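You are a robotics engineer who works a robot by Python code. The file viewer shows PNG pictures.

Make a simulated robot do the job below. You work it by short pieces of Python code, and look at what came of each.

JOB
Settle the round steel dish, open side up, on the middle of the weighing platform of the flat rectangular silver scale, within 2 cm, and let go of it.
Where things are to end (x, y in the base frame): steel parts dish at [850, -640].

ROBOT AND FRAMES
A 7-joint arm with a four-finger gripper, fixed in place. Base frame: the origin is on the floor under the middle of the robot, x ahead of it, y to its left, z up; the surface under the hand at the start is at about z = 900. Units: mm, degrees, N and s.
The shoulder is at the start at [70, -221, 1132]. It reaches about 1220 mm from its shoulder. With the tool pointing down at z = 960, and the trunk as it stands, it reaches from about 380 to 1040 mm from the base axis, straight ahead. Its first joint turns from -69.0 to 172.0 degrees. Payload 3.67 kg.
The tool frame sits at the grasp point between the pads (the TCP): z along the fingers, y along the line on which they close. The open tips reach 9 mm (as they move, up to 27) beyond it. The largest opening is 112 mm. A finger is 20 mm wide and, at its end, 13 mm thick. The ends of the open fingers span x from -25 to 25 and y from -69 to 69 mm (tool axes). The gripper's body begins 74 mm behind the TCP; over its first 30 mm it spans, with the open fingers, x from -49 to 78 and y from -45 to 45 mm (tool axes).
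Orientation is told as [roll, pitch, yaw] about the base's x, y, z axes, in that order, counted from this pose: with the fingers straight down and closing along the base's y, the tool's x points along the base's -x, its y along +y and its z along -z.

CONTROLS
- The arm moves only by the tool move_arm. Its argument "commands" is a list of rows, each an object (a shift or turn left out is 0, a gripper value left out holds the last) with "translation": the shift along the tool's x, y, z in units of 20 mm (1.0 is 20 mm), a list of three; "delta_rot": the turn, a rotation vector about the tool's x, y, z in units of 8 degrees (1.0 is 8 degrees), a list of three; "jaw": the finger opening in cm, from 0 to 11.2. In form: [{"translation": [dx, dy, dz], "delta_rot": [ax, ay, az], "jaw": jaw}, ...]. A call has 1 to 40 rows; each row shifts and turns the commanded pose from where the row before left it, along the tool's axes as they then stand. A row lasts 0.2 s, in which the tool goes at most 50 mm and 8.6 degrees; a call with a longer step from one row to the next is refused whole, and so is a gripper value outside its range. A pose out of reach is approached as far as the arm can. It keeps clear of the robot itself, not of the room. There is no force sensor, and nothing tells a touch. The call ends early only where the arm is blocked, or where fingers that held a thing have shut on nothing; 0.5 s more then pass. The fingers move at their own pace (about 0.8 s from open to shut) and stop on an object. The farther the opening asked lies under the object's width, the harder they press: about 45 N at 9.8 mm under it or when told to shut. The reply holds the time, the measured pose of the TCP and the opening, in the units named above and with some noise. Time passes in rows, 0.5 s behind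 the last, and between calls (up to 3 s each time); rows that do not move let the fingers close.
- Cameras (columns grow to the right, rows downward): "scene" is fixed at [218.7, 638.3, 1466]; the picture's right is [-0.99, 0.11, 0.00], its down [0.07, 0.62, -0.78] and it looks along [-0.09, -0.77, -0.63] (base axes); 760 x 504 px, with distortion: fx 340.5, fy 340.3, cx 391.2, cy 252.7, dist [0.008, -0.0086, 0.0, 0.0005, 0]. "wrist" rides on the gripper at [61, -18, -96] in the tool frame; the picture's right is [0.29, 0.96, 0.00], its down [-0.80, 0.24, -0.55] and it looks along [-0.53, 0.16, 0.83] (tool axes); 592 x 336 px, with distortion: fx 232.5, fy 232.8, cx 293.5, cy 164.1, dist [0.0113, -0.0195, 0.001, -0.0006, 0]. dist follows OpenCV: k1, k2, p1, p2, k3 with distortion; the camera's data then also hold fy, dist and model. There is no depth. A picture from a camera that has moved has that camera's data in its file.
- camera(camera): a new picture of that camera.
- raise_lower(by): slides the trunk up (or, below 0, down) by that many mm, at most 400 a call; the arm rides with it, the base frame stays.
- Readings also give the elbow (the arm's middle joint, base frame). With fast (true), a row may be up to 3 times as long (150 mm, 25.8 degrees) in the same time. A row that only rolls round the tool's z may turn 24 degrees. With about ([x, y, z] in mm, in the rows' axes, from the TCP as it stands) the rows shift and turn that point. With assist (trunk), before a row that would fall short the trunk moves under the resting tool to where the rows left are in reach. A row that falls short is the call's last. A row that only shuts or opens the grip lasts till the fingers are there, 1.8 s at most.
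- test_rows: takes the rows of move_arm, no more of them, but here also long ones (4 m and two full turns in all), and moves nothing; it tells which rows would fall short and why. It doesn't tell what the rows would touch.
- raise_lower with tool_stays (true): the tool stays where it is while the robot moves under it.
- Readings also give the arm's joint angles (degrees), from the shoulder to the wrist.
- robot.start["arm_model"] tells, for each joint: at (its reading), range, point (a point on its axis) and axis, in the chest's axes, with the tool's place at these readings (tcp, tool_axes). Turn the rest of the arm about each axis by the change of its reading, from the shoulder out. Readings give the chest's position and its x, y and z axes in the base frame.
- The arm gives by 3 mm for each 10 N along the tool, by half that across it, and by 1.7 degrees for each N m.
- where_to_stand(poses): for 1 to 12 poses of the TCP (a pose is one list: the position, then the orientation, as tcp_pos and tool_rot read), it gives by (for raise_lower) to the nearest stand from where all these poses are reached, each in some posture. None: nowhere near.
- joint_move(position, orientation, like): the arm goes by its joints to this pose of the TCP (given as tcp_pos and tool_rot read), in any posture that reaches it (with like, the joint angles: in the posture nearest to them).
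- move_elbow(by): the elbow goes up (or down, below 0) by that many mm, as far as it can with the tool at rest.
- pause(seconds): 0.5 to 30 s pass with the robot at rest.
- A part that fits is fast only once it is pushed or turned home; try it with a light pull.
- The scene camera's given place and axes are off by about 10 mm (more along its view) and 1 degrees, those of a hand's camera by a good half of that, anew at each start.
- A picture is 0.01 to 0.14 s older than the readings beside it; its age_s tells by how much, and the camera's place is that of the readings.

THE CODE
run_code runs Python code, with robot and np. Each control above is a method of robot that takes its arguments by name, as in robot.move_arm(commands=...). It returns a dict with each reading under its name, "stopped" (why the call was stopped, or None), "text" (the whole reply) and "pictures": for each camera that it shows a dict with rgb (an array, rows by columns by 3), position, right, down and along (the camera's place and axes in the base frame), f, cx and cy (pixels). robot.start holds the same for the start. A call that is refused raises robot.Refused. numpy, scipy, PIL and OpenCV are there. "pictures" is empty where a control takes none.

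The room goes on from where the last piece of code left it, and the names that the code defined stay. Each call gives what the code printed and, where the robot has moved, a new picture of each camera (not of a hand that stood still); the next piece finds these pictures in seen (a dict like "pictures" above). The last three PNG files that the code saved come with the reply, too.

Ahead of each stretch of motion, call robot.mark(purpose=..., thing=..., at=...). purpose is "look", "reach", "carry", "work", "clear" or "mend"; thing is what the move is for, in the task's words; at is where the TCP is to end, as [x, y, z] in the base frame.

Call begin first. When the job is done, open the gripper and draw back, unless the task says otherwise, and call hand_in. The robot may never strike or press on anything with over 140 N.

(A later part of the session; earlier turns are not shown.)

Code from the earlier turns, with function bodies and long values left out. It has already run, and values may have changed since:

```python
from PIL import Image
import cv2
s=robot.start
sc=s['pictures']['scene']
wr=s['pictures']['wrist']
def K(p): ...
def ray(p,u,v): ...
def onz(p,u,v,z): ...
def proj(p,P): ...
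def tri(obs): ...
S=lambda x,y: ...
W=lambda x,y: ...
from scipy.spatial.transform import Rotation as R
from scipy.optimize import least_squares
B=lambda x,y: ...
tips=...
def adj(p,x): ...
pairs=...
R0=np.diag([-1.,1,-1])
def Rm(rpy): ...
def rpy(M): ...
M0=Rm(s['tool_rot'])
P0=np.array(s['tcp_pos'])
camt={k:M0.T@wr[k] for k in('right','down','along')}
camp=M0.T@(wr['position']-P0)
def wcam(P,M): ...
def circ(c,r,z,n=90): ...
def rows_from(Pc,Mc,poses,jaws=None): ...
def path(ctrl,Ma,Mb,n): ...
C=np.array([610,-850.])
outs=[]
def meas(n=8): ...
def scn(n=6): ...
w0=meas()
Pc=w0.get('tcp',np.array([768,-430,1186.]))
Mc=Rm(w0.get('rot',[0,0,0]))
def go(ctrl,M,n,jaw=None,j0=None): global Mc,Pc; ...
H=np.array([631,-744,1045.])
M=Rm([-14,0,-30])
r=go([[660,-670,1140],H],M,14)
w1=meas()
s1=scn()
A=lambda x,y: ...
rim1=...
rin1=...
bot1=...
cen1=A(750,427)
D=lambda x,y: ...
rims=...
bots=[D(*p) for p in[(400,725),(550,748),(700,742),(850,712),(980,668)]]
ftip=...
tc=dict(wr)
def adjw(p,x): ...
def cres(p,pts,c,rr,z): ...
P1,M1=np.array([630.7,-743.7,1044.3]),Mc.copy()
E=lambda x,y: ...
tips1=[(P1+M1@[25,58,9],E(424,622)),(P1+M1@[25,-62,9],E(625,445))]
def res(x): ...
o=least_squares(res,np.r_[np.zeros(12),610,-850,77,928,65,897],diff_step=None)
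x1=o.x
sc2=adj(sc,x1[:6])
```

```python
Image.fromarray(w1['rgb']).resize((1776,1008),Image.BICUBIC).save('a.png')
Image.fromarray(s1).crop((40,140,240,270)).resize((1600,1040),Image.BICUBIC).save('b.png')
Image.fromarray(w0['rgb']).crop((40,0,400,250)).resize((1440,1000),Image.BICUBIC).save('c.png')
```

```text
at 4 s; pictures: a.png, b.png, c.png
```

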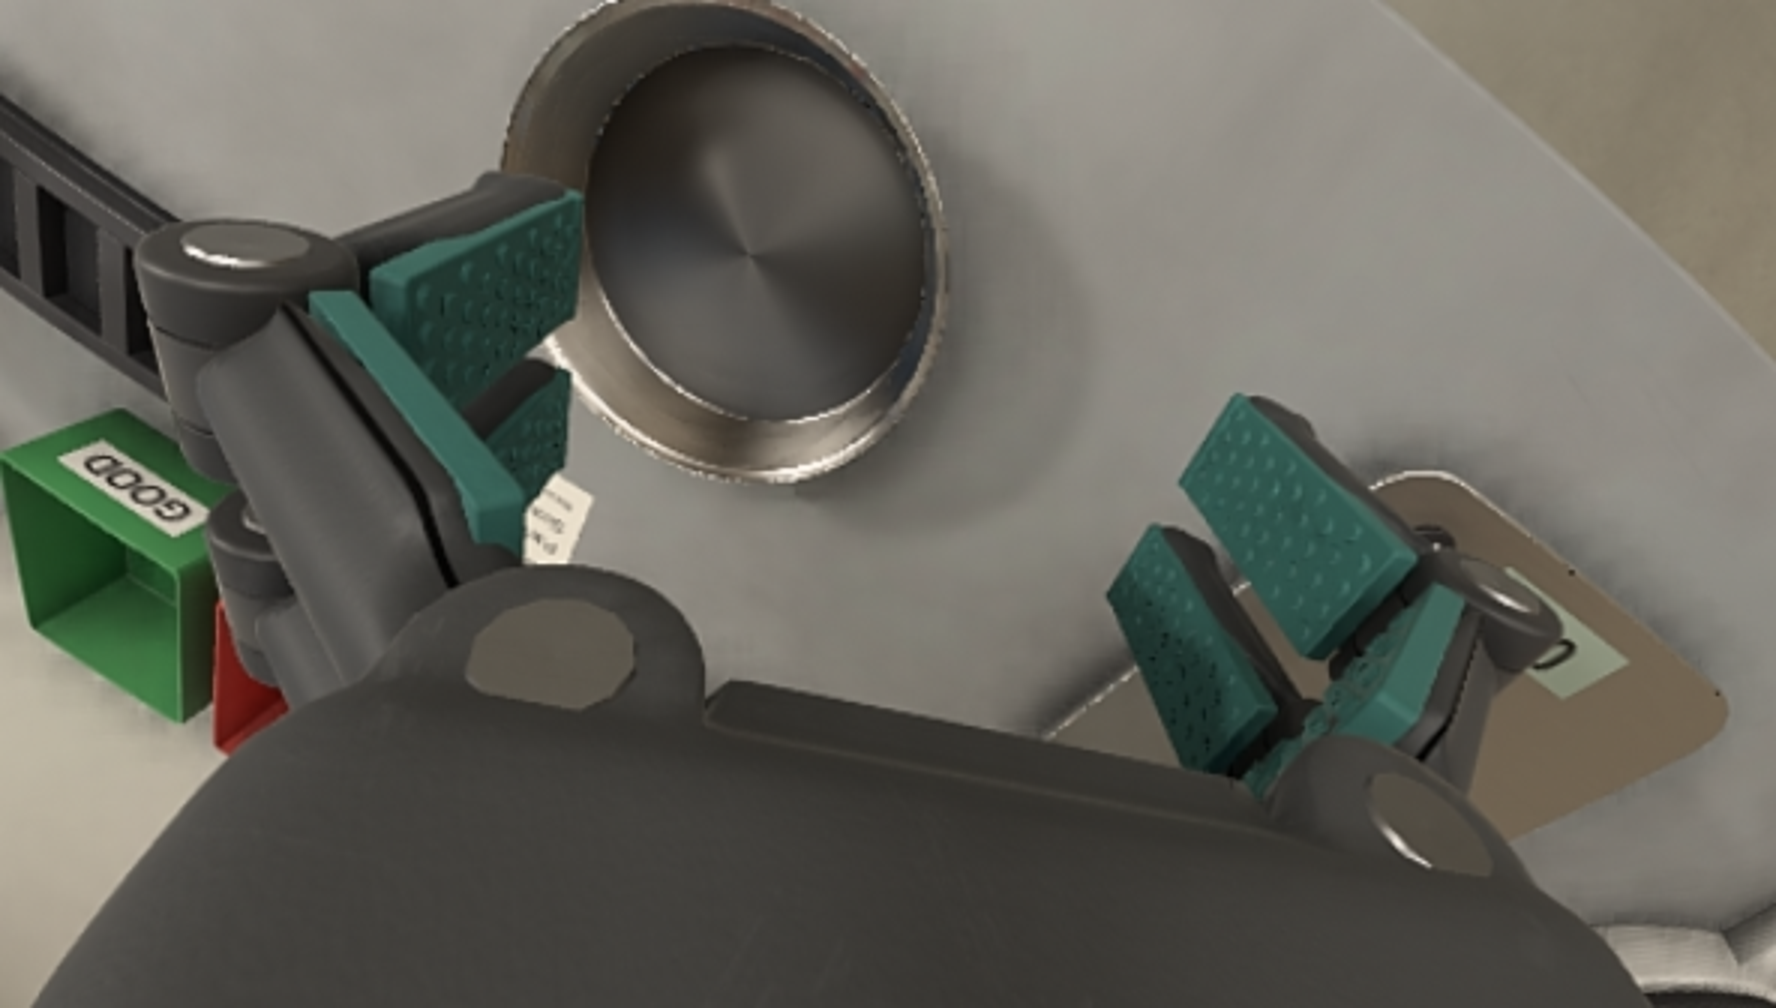

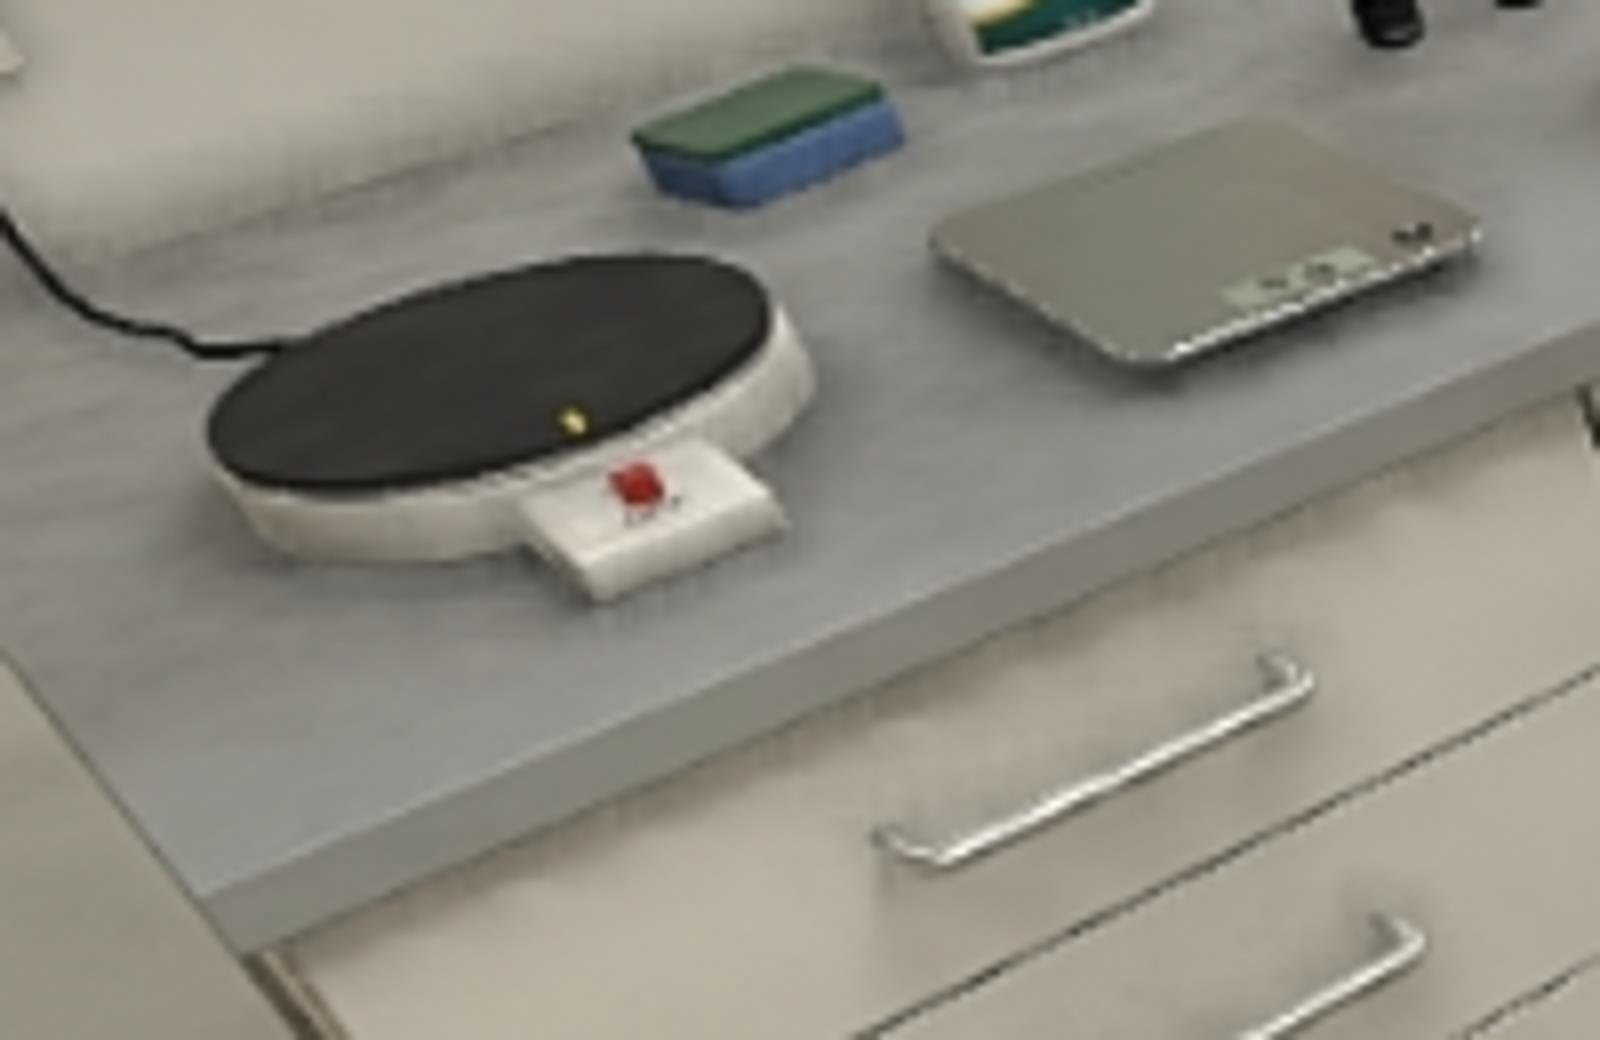

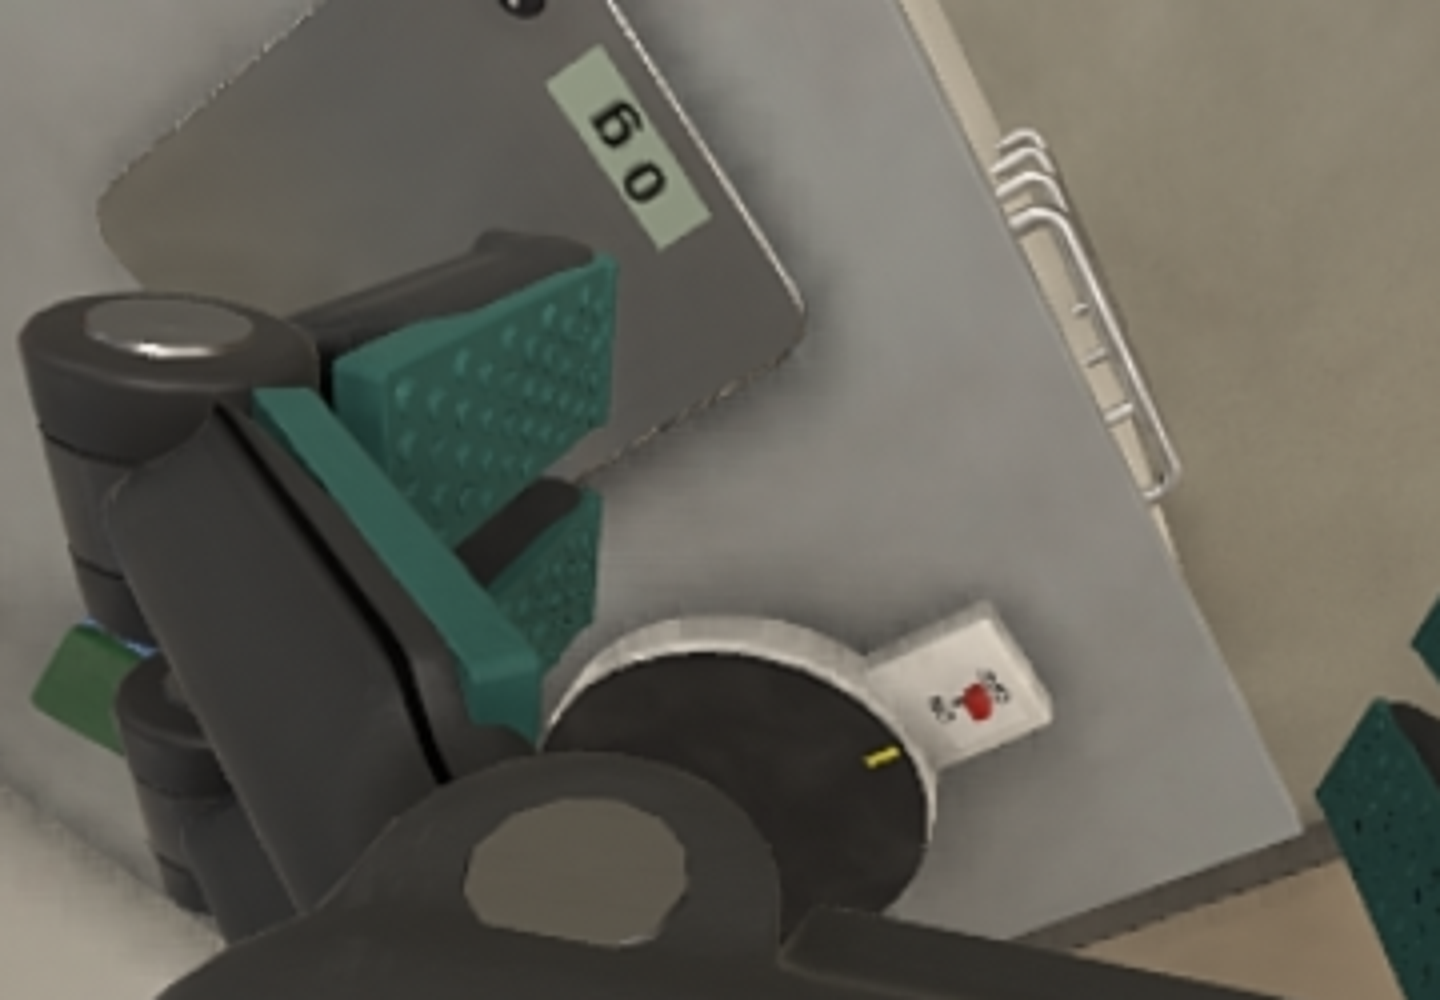

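```python
a1=lambda x,y:((x+.5)/3-.5,(y+.5)/3-.5)
bs=lambda x,y:(40+(x+.5)/8-.5,140+(y+.5)/8-.5)
c0=lambda x,y:(40+(x+.5)/4-.5,(y+.5)/4-.5)
feat={'d1':[('w0',c0(712,215)),('w1',a1(1629,661)),('s',bs(1253,310))],
'd2':[('w0',c0(662,251)),('w1',a1(1564,699)),('s',bs(1220,290))],
'd3':[('w0',c0(600,44)),('w1',a1(1510,566)),('s',bs(1378,263))],
'd4':[('w0',c0(546,82)),('s',bs(1343,246))],
'sw':[('w0',c0(978,702)),('s',bs(637,484))],
'ye':[('w0',c0(882,757)),('s',bs(573,420))],
'co':[('w0',c0(1301,831)),('s',bs(200,900))],
'g1':[('w1',a1(120,408)),('s',E(771,492))],
'g2':[('w1',a1(0,455)),('s',E(745,378))],
'g3':[('w1',a1(181,722)),('s',E(392,378))],
'g4':[('w1',a1(32,627)),('s',E(570,322))],
}
edge=[('w0',c0(897,0)),('w0',c0(1060,340)),('w0',c0(1301,831)),('w1',a1(1381,0)),('w1',a1(1590,190)),('w1',a1(1775,362)),('s',bs(200,900)),('s',bs(900,608)),('s',bs(1590,325)),('s',E(1190,765))]
def res(x,fw=3,show=False):
    cams={'s':adj(sc,x[:6]),'w0':adjw(w0,x[6:12]),'w1':adjw(w1,x[6:12])};t=adjw(tc,x[6:12]);a=cams['s'];c=cams['w1']
    r=list(x[:3]/.7)+list(x[3:6]/8)+list(x[6:9]/.5)+list(x[9:12]/4)
    for P,uv in tips+tips1:r+=list((proj(a,P)[0]-uv)/.8)
    for P,uv in ftip:r+=list((proj(t,P)[0]-uv)/fw)
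    for n,ob in feat.items():
        Am=np.zeros((3,3));b=np.zeros(3)
        for k,uv in ob:
            d=ray(cams[k],*uv);Mx=(np.eye(3)-np.outer(d,d))*(0.4 if k=='s' else 1);Am+=Mx;b+=Mx@cams[k]['position']
        X=np.linalg.solve(Am,b);e=[]
        for k,uv in ob:e+=list((proj(cams[k],X)[0]-uv)/(.5 if k=='s' else .8))
        r+=e
        if show:print(n,X,np.array(e))
    cx,cy,rr,zr,rb,zb,th,de,zt=x[12:21]
    r+=list(cres(c,rim1,(cx,cy),rr,zr)/.8)+list(cres(c,bot1,(cx,cy),rb,zb)/.8)+list((proj(c,[cx,cy,zb])[0]-cen1)/.5)
    e=list(cres(a,rims,(cx,cy),rr,zr)/.6)+list(cres(a,bots,(cx,cy),rb+1.5,zb-1)/.6);r+=e
    e2=[(onz(cams[k],*uv,zt)[:2]@[np.cos(np.radians(th)),np.sin(np.radians(th))]-de)/(3 if k=='s' else 1.5) for k,uv in edge];r+=e2
    if show:print(np.array(e),np.array(e2))
    r.append((zb-zt-2)/3)
    return r
for fw in(3,100):
    o=least_squares(res,np.r_[x1,-44,830,900],args=(fw,));print(o.x,o.cost);print(np.sqrt(np.diag(np.linalg.inv(o.jac.T@o.jac))));res(o.x,fw,True)
    if fw==3:x2=o.x
```

```text
[   0.1   -0.9    0.2    4.7  -12.4   -8.    -0.     0.4   -0.    -3.6
    5.8   -2.9  609.7 -823.    76.   936.7   64.1  906.6  -45.1  851.4
  896.5] 26.687720076186295
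[0.2 0.2 0.2 5.1 4.2 4.6 0.2 0.2 0.1 0.8 0.8 0.9 0.8 1.1 0.5 1.4 0.4 1.6
 0.2 1.2 1.5]
d1 [ 794.3 -538.8  916.5] [ 0.1 -0.3 -0.3 -0.4 -1.  -0.4]
d2 [ 811.7 -555.1  917.6] [-0.2 -0.5  0.3  0.5 -0.1  0.5]
d3 [ 752.5 -581.   915.6] [ 0.4 -0.2 -0.5  0.  -0.4 -0.3]
d4 [ 769.7 -597.4  917.2] [ 0.3  0.7  1.  -0.2]
sw [ 969.9 -388.5  929.3] [0.  0.3 0.9 0.2]
ye [1007.4 -425.9  939.8] [0.  0.2 0.6 0.2]
co [1027.8 -178.5  896.5] [ 0.  -0.1 -0.4 -0.1]
g1 [  620.1 -1223.3   895.6] [-0.2 -0.  -0.1  0.2]
g2 [  621.3 -1232.    950.4] [ 0.3  0.1  0.2 -0.3]
g3 [  803.5 -1264.    949.5] [-0.  -0.1 -0.2 -0.1]
g4 [  720.8 -1311.    959.7] [-0.1  0.   0.   0. ]
[-1.1 -0.   0.4  0.5  0.5  0.5  0.5 -0.9 -0.   0.3 -0.1 -0.  -0.  -0.7
 -0.5 -0.8 -0.8 -1.  -0.9] [-0.6  0.3  0.5  0.2  0.8 -0.6 -0.1 -0.4 -1.5  0.6]
[   0.3   -0.7    0.3    2.6  -12.4   -3.1   -0.1    0.5   -0.1   -1.3
    3.4   -2.3  608.8 -819.8   75.4  936.2   63.6  906.2  -45.   849.4
  895.9] 24.427533632511974
[0.2 0.2 0.2 5.6 4.4 5.2 0.2 0.2 0.1 2.8 2.  1.6 1.4 3.6 0.6 1.9 0.5 2.1
 0.2 2.5 2. ]
d1 [ 792.7 -536.5  915.4] [ 0.  -0.4 -0.2 -0.2 -0.9 -0.2]
d2 [ 810.1 -552.8  916.3] [-0.3 -0.5  0.4  0.7  0.   0.7]
d3 [ 751.  -578.8  914.4] [ 0.2 -0.3 -0.3  0.2 -0.3 -0.1]
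d4 [ 768.1 -594.7  916.5] [ 0.3  0.7  1.  -0.2]
sw [ 968.3 -386.   928.1] [0.  0.3 1.1 0.3]
ye [1006.  -423.5  938.4] [0.  0.2 0.7 0.2]
co [1026.1 -176.   895.5] [ 0.  -0.1 -0.4 -0.1]
g1 [  620.  -1220.7   893.6] [-0.3 -0.1 -0.2  0.2]
g2 [  621.  -1228.3   948.7] [ 0.3  0.1  0.1 -0.2]
g3 [  805.1 -1265.9   945.9] [ 0.  -0.2 -0.3 -0.2]
g4 [  722.1 -1314.    955.9] [-0.   0.1  0.1 -0. ]
[-1.  -0.   0.3  0.4  0.4  0.4  0.4 -0.7  0.2  0.4 -0.  -0.  -0.1 -0.8
 -0.4 -0.7 -0.8 -1.  -0.9] [-0.8  0.2  0.7  0.2  0.8 -0.5 -0.2 -0.4 -1.4  0.8]
at 4 s; pictures: none, as the robot has not moved
```

```python
C=np.array([609.5,-822.3]);u=Rm([0,0,-30])[:,1];M=Rm([-15,0,-30])
G=np.r_[C,940]+u*72;Pre=G-M[:,2]*40
robot.mark(purpose='reach',thing='round steel dish',at=list(G))
r=go([G-M[:,2]*80,Pre],M,6,jaw=4.0)
w2=meas();s2=scn()
im=cv2.resize(w2['rgb'],None,fx=3,fy=3,interpolation=cv2.INTER_CUBIC)
c=adjw(w2,x2[6:12])
for rr,z in[(x2[14],x2[15]),(x2[16],x2[17]),(0,x2[17])]:
    for p in proj(c,circ(x2[12:14],rr,z,60)):cv2.circle(im,tuple(int(v) for v in (p+.5)*3),2,(255,0,0),-1)
Image.fromarray(im).save('a.png')
Image.fromarray(s2).crop((200,70,320,170)).resize((1200,1000),Image.BICUBIC).save('b.png')
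```

```text
time: 5.5
tcp_pos: [649.1, -752.2, 977.1]
tool_rot: [-15.1, -0.1, -30.1]
gripper_width: 39.7
joint angles: [140.0, 21.7, -33.7, 86.9, -10.9, -46.9, -1.2]
elbow: [396.6, -433.5, 1477.7]
joints allow a turn about the tool's z of: [220.0, -200.0]
trunk travel left (down, up): [-580.0, 260.0]
chest position: [0.9, -0.8, 1133.0]
chest axes: [[1.0, 0.0, -0.0003], [0.0, 1.0, 0.001], [0.0003, -0.001, 1.0]]
at 6 s; pictures: scene, wrist, a.png, b.png
```

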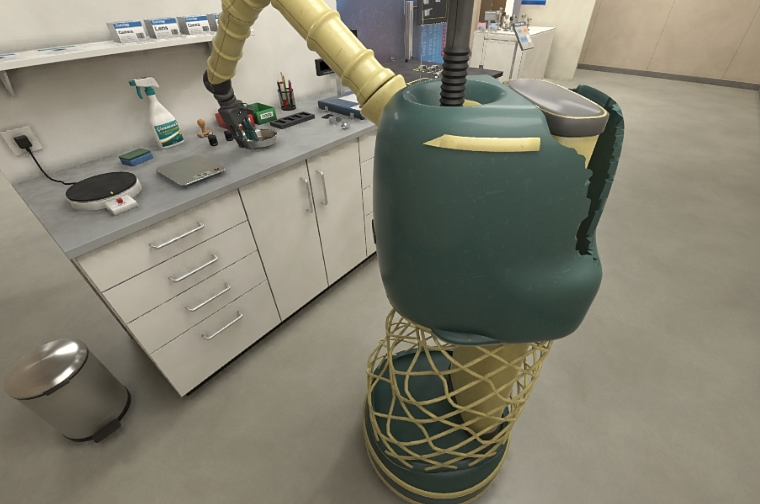

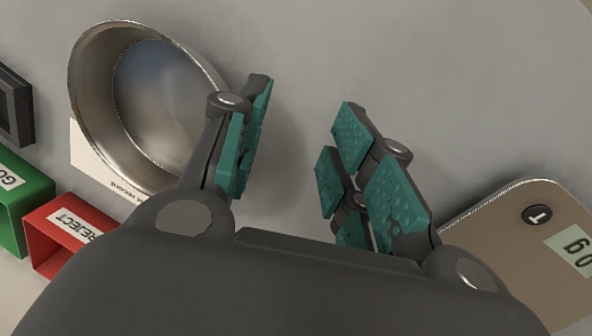

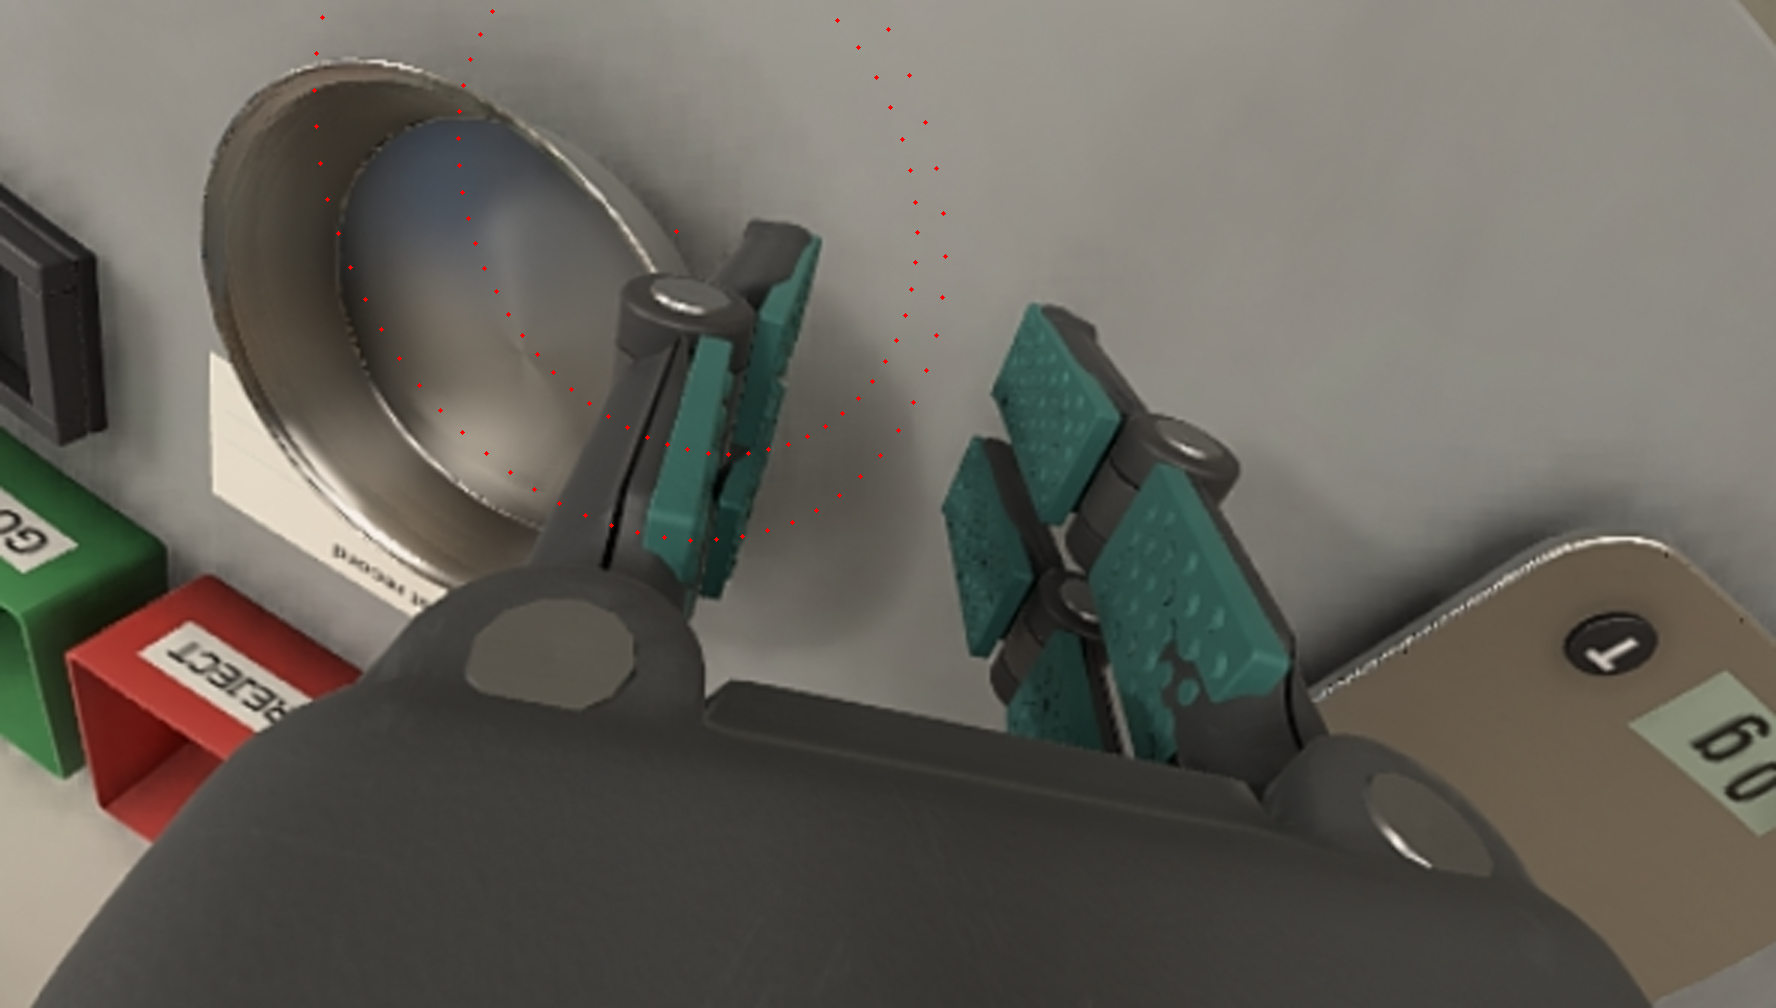

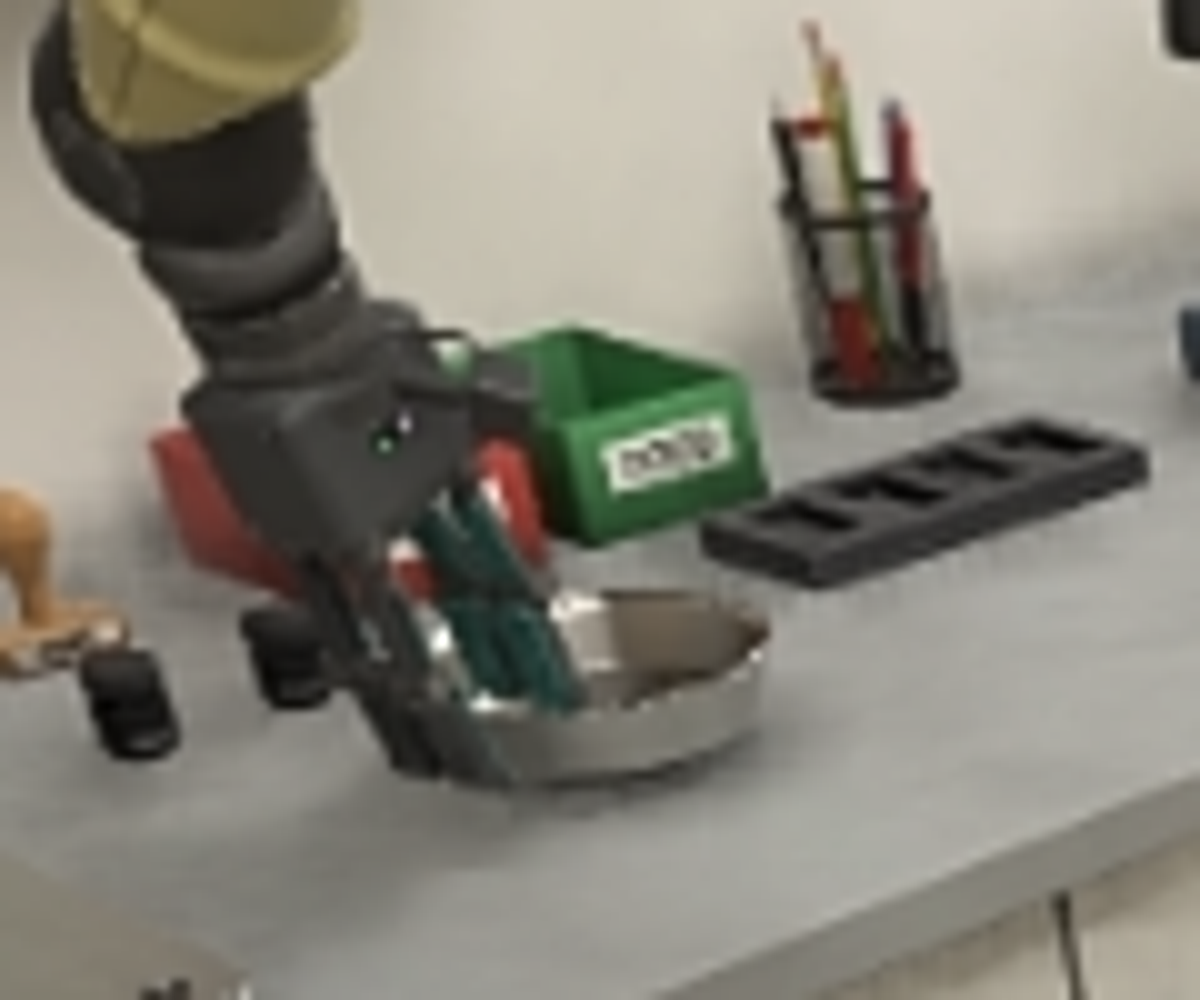

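```python
rim2=[a1(*p) for p in[(202,230),(215,150),(255,95),(310,64),(370,58),(430,74),(490,102),(560,153),(620,215),(655,265),(212,310),(240,385),(285,460),(340,525),(400,577)]]
bot2=[a1(*p) for p in[(338,230),(355,170),(395,133),(450,118),(343,300),(370,375),(420,447),(480,500),(530,525)]]
c=adjw(w2,x2[6:12])
f=lambda y:np.r_[cres(c,rim2,y[:2],x2[14],y[2]),cres(c,bot2,y[:2],x2[16],y[3])]
o2=least_squares(f,[630,-900,936,906]);print(o2.x,o2.fun)
print('d3',onz(c,*a1(1724,671),916),'d4',onz(c,*a1(1629,724),916),'d2',onz(c,*a1(1760,836),916),'btn',onz(c,*a1(1610,643),918))
print('paper',onz(c,*a1(211,351),896),onz(c,*a1(213,492),896),onz(adjw(w1,x2[6:12]),*a1(594,496),896))
sc2=adj(sc,x2[:6])
for n,p in[('paperL',(388,670)),('paperF',(615,590)),('blk1',(297,700)),('blk2',(138,750))]:print(n,onz(sc2,*E(*p),896))
w2b=meas();print(np.abs(w2b['rgb'].astype(float)-w2['rgb']).max())
im=cv2.resize(scn()[70:170,200:320],None,fx=10,fy=10,interpolation=cv2.INTER_CUBIC)
for p in proj(sc2,circ(o2.x[:2],76,o2.x[2],60)):cv2.circle(im,tuple(int(v) for v in (p-[200,70]+.5)*10),2,(255,0,0),-1)
Image.fromarray(im).save('b.png')
Image.fromarray(w2b['rgb']).resize((1776,1008),Image.BICUBIC).save('a.png')
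```

```text
[ 634.6 -884.7  939.1  909. ] [-1.  -0.3 -0.5  0.2  0.6 -0.4 -0.5 -0.4  0.1  0.1 -0.8 -0.6 -0.1  1.
  2.5  0.4  1.7  0.9 -0.1 -0.5 -0.7 -0.7 -0.3 -0.4]
d3 [ 751.  -583.3  916. ] d4 [ 767.8 -599.7  916. ] d2 [ 810.9 -556.8  916. ] btn [ 739.8 -610.6  918. ]
paper [  614.2 -1036.    896. ] [  669.9 -1088.4   896. ] [ 702.9 -941.3  896. ]
paperL [ 758.3 -992.2  896. ]
paperF [  673.2 -1085.3   896. ]
blk1 [ 790.8 -959.9  896. ]
blk2 [ 845.7 -909.1  896. ]
12.0
at 6 s; pictures: b.png, a.png
```

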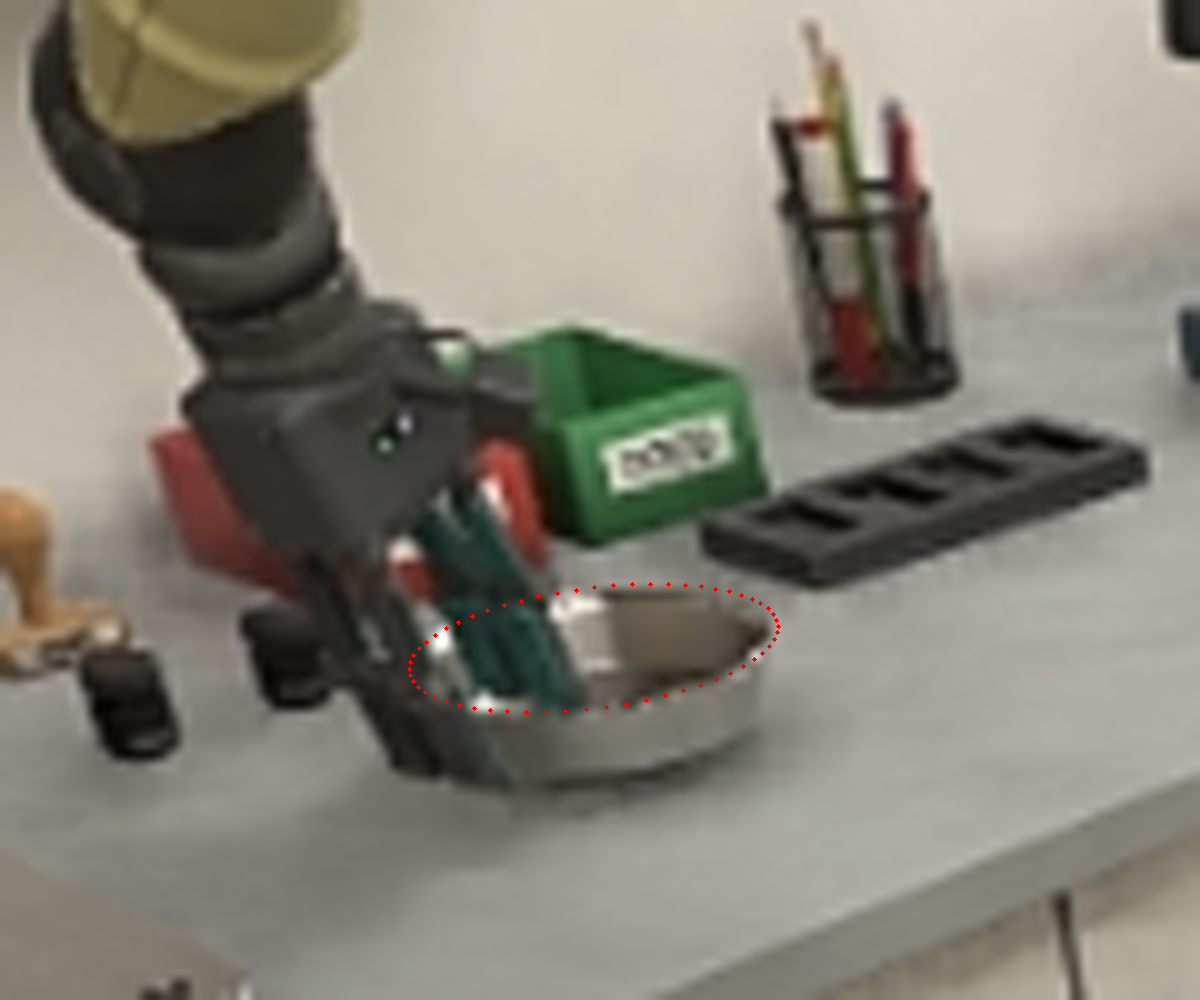

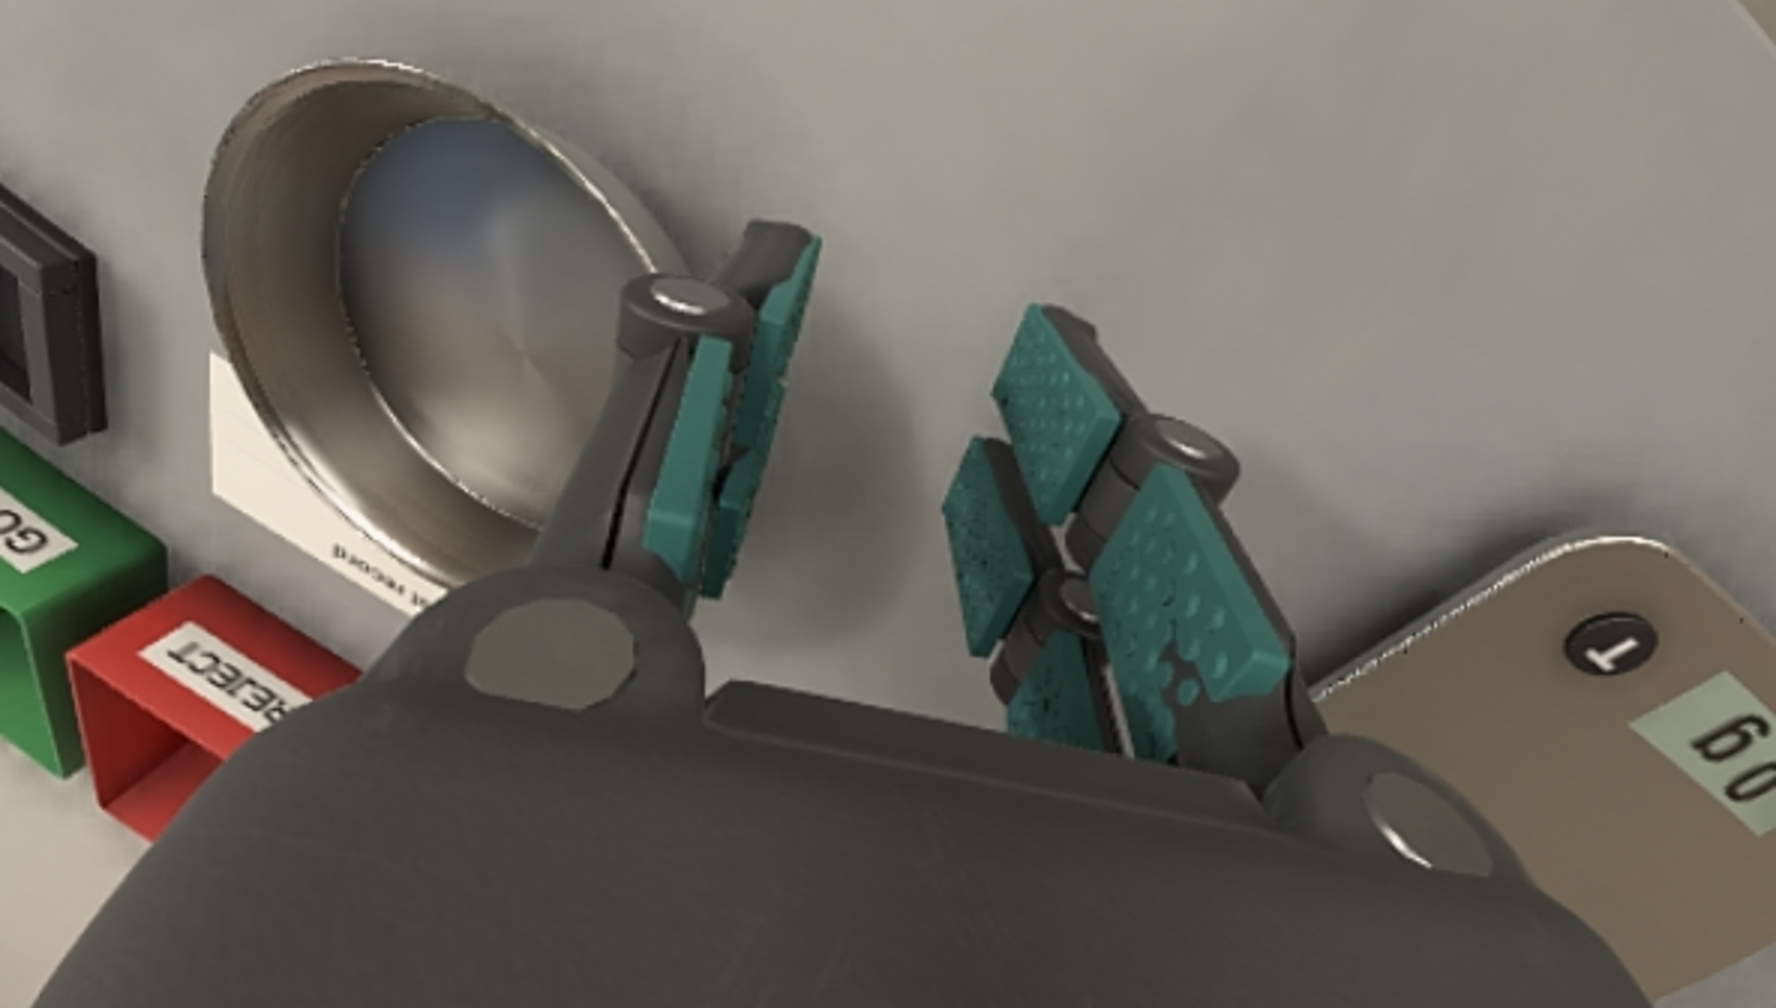

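```python
feat['d3'].append(('w2',a1(1724,671)));feat['d4'].append(('w2',a1(1629,724)));feat['d2'].append(('w2',a1(1760,836)))
feat['g3'].append(('w2',a1(66,778)));feat['pf']=[('w2',a1(213,492)),('s',E(617,589))]
feat['r1']=[('w2',a1(207,574)),('s',E(551,558))];feat['g5']=[('w2',a1(166,548)),('s',E(590,547))]
edge+=[('w2',a1(1732,0)),('w2',a1(1775,48))]
rims2=[E(*p) for p in[(620,592),(700,592),(750,607),(770,630),(745,665),(680,692),(600,708)]]
def res(x,fw=3,show=False):
    cams={'s':adj(sc,x[:6])}
    for i,(k,w) in enumerate([('w0',w0),('w1',w1),('w2',w2)]):cams[k]=adj(adjw(w,x[6:12]),x[23+6*i:29+6*i])
    t=adjw(tc,x[6:12]);a=cams['s'];c=cams['w1']
    r=list(x[:3]/.7)+list(x[3:6]/8)+list(x[6:9]/.5)+list(x[9:12]/4)+list(x[23:]/np.tile([.12,.12,.12,.5,.5,.5],3))
    for P,uv in tips+tips1:r+=list((proj(a,P)[0]-uv)/.8)
    for P,uv in ftip:r+=list((proj(t,P)[0]-uv)/fw)
    for n,ob in feat.items():
        Am=np.zeros((3,3));b=np.zeros(3)
        for k,uv in ob:
            d=ray(cams[k],*uv);Mx=(np.eye(3)-np.outer(d,d))*(0.3 if k=='s' else 1);Am+=Mx;b+=Mx@cams[k]['position']
        X=np.linalg.solve(Am,b);e=[]
        for k,uv in ob:e+=list((proj(cams[k],X)[0]-uv)/(.5 if k=='s' else .8))
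        r+=e
        if n in('pf','g1','r1','g5'):r.append((X[2]-x[20])/2)
        if show:print(n,X,np.array(e))
    cx,cy,rr,zr,rb,zb,th,de,zt=x[12:21]
    r+=list(cres(c,rim1,(cx,cy),rr,zr)/.8)+list(cres(c,bot1,(cx,cy),rb,zb)/.8)+list((proj(c,[cx,cy,zb])[0]-cen1)/.5)
    c=cams['w2'];r+=list(cres(c,rim2,x[21:23],rr,zr)/.8)+list(cres(c,bot2,x[21:23],rb,zb)/.8)+list((proj(c,[*x[21:23],zb])[0]-a1(523,355))/1)+list(cres(a,rims2,x[21:23],rr,zr)/.6)
    e=list(cres(a,rims,(cx,cy),rr,zr)/.6)+list(cres(a,bots,(cx,cy),rb+1.5,zb-2)/.6);r+=e
    e2=[(onz(cams[k],*uv,zt)[:2]@[np.cos(np.radians(th)),np.sin(np.radians(th))]-de)/(3 if k=='s' else 1.5) for k,uv in edge];r+=e2
    return r
for fw in(3,100):
    o=least_squares(res,np.r_[x2,634,-886,np.zeros(18)],args=(fw,));print(o.x[:23],o.cost);print(np.sqrt(np.diag(np.linalg.inv(o.jac.T@o.jac)))[:23]);res(o.x,fw,fw==3)
    if fw==3:x3=o.x
t=adjw(tc,x3[6:12])
for uv in[a1(822,238),a1(1034,303)]:
    d=ray(t,*uv);print(t['position']+d*(25-t['position'][0])/d[0])
d=ray(t,*a1(942,510));print(t['position']+d*(-25-t['position'][0])/d[0])
```

```text
[   0.3   -0.5    0.2    5.2  -11.4   -1.     0.3    0.5   -0.1   -3.6
    6.3   -2.9  608.3 -822.6   75.7  937.8   63.9  907.9  -44.9  851.2
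  895.5  634.2 -885.1] 44.46556080293194
[0.1 0.2 0.2 4.9 4.1 3.3 0.2 0.2 0.1 0.8 0.7 0.9 0.9 1.2 0.5 1.3 0.4 1.5
 0.2 1.1 1.4 1.  1.5]
d1 [ 793.5 -539.1  915.3] [ 0.  -0.3 -0.1 -0.4 -1.3 -0.3]
d2 [ 811.1 -555.6  915.6] [-0.2 -0.5 -0.   0.2 -0.3  0.8  0.5  0.4]
d3 [ 751.7 -581.6  914.6] [ 0.3 -0.2 -0.6  0.1 -0.7 -0.4  0.4 -0.3]
d4 [ 768.7 -598.4  915. ] [0.2 0.3 1.1 0.1 0.1 0.4]
sw [ 969.  -387.9  927.5] [0.  0.2 0.9 0.2]
ye [1006.7 -425.4  937.8] [0.  0.1 0.4 0.1]
co [1026.4 -177.5  894.5] [ 0.  -0.1 -0.2 -0.1]
g1 [  618.5 -1226.5   893.9] [-0.  0.  0.  0.]
g2 [  619.8 -1234.2   949.4] [ 0.5  0.1  0.3 -0.6]
g3 [  802.3 -1265.1   948.1] [ 0.1  0.  -0.2 -0.6  0.2 -0.3]
g4 [  722.1 -1323.8   954.9] [ 0.1  0.1  0.2 -0.1]
pf [  670.4 -1088.    894.7] [ 0.2  0.1  0.3 -0.1]
r1 [  708.3 -1122.6   899.1] [-0.2 -0.2 -0.3  0.1]
g5 [  695.  -1147.7   895.4] [-0.2 -0.1 -0.1  0.1]
[   0.4   -0.4    0.3    2.4  -10.7    2.6    0.1    0.5   -0.1   -0.1
    3.9   -2.7  607.3 -818.3   75.   937.6   63.4  907.9  -44.8  848.7
  895.   633.2 -879.9] 41.25590544630624
[0.1 0.2 0.2 5.5 4.1 3.7 0.2 0.2 0.2 2.6 1.7 1.8 1.6 3.2 0.6 1.7 0.5 1.8
 0.2 2.3 1.8 1.7 3.6]
[ 25.  -20.4  25. ]
[25.  20.4 26.1]
[-25.   20.3  27.4]
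at 6 s; pictures: none, as the robot has not moved
```

```python
Pc=Pc+[-.9,-.4,-1.4]
C=np.array([634,-884.5]);G=np.r_[C,940.5]+u*71.5;Pre=G-M[:,2]*30
robot.mark(purpose='reach',thing='round steel dish',at=list(G))
r=go([G-M[:,2]*45,Pre],M,6)
w3=meas();s3=scn()
def over(w,c0,dz=0,name='a.png'):
    im=cv2.resize(w['rgb'],None,fx=3,fy=3,interpolation=cv2.INTER_CUBIC);c=adjw(w,x3[6:12])
    for rr,z in[(x3[14],x3[15]),(x3[16],x3[17]),(0,x3[17])]:
        for p in proj(c,circ(c0,rr,z+dz,60)):cv2.circle(im,tuple(int(v) for v in (p+.5)*3),2,(255,0,0),-1)
    Image.fromarray(im).save(name)
over(w3,C)
```

```text
time: 7.1
tcp_pos: [673.1, -815.3, 972.0]
tool_rot: [-14.9, 0.0, -30.2]
gripper_width: 39.7
joint angles: [135.6, 26.9, -32.8, 75.7, -10.9, -51.8, -4.2]
elbow: [409.8, -476.7, 1434.0]
joints allow a turn about the tool's z of: [220.0, -190.0]
trunk travel left (down, up): [-580.0, 260.0]
chest position: [0.8, -0.5, 1133.0]
chest axes: [[1.0, 0.0, -0.0002], [0.0, 1.0, 0.0007], [0.0002, -0.0007, 1.0]]
at 7 s; pictures: scene, wrist, a.png
```

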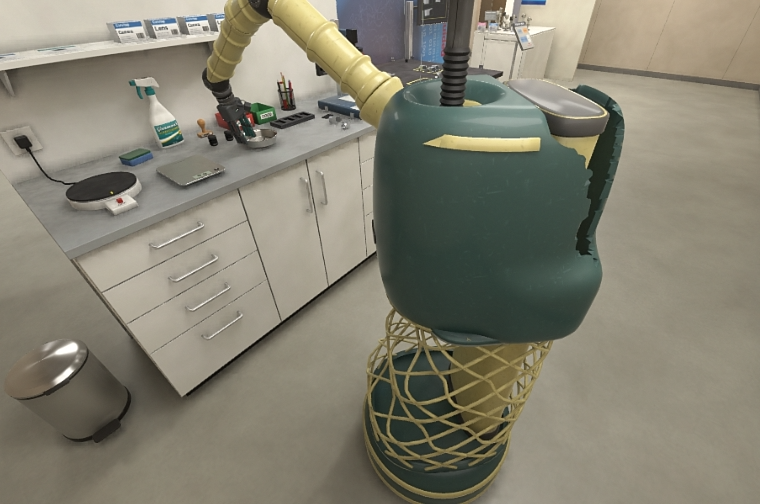

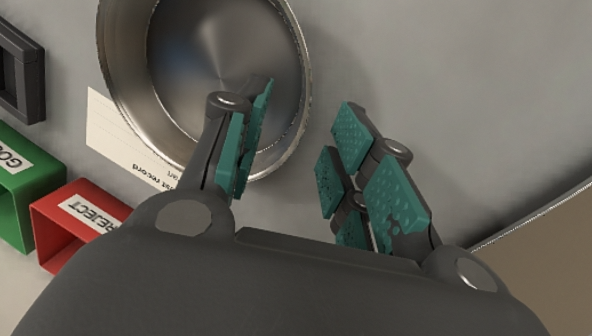

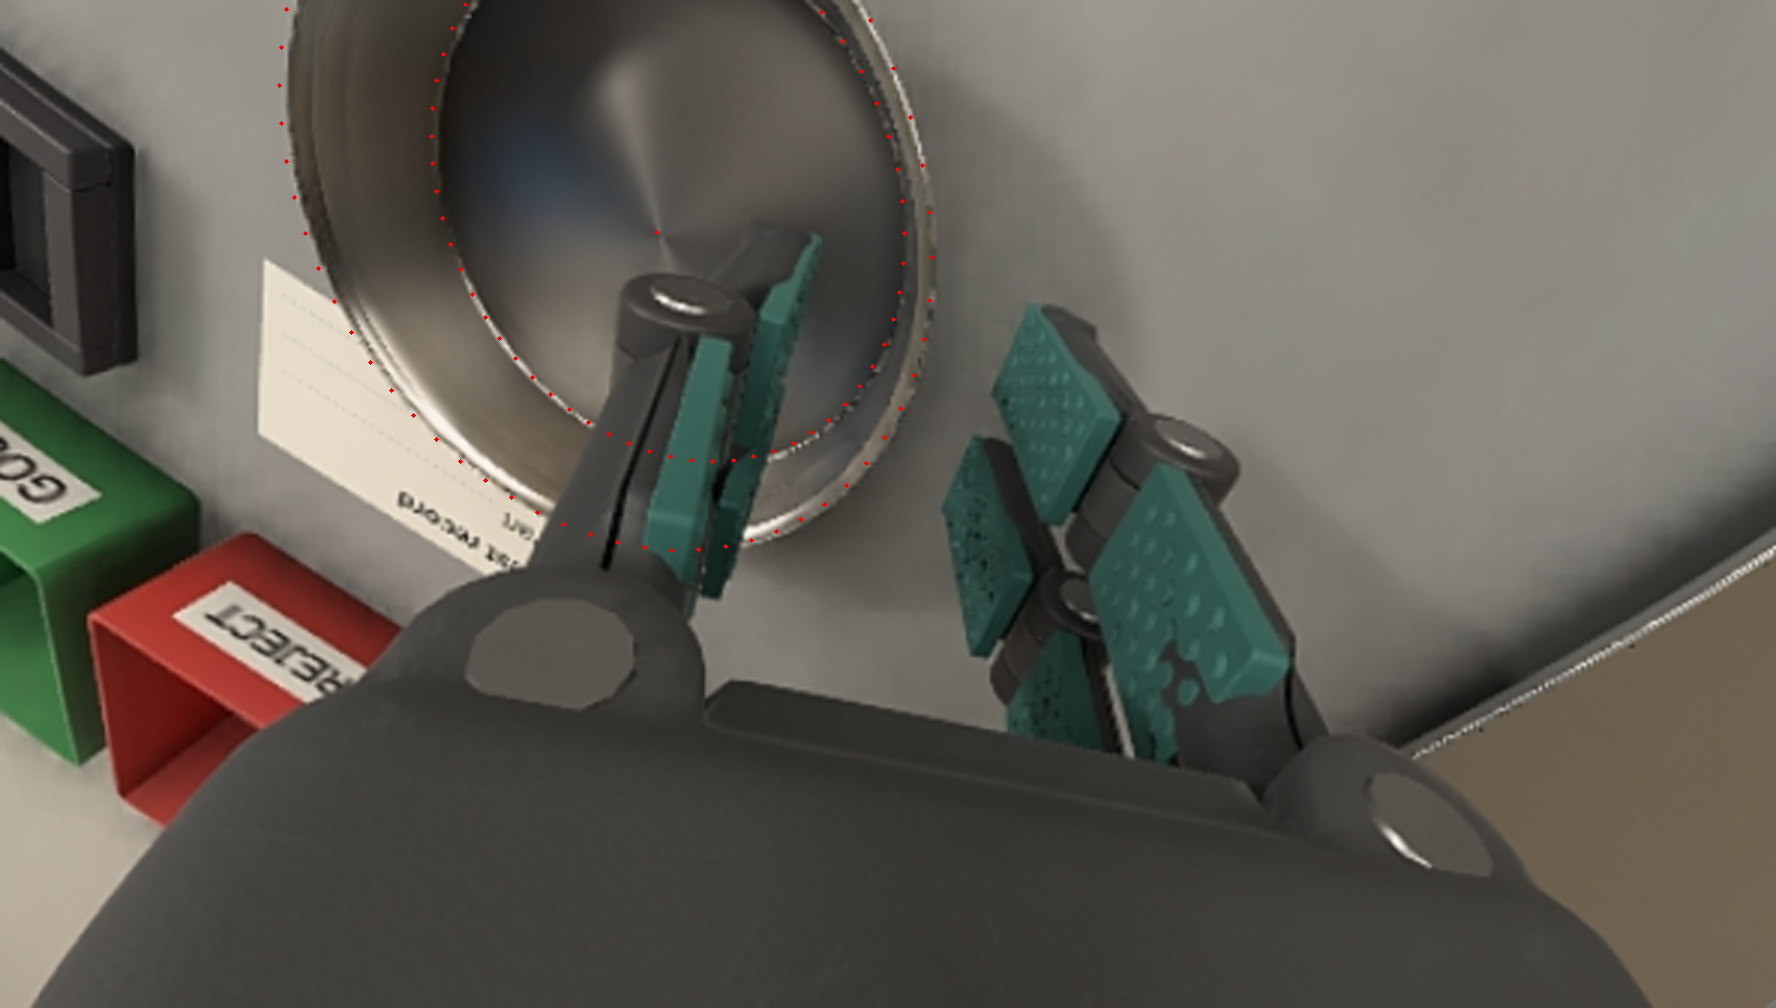

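```python
C=np.array([634.5,-884]);G=np.r_[C,940]+u*71.5
robot.mark(purpose='reach',thing='round steel dish',at=list(G))
ps=path([Pc,G],Mc,M,4)+[(G,M)]*2
r=robot.move_arm(commands=rows_from(Pc,Mc,ps,[None]*4+[0,0]));Pc,Mc=ps[-1];print(r['text'])
w4=meas();s4=scn();over(w4,C)
Image.fromarray(s4).crop((200,70,320,170)).resize((1200,1000),Image.BICUBIC).save('b.png')
```

```text
time: 9.1
tcp_pos: [671.8, -822.4, 943.7]
tool_rot: [-15.9, 0.1, -30.2]
gripper_width: 8.9
joint angles: [133.2, 27.5, -32.6, 75.5, -11.0, -49.8, -3.7]
elbow: [419.3, -479.1, 1419.5]
joints allow a turn about the tool's z of: [220.0, -200.0]
trunk travel left (down, up): [-580.0, 260.0]
chest position: [0.6, -0.4, 1133.0]
chest axes: [[1.0, -0.0001, 0.0001], [0.0001, 1.0, 0.0006], [-0.0001, -0.0006, 1.0]]
at 9 s; pictures: scene, wrist, a.png, b.png
```

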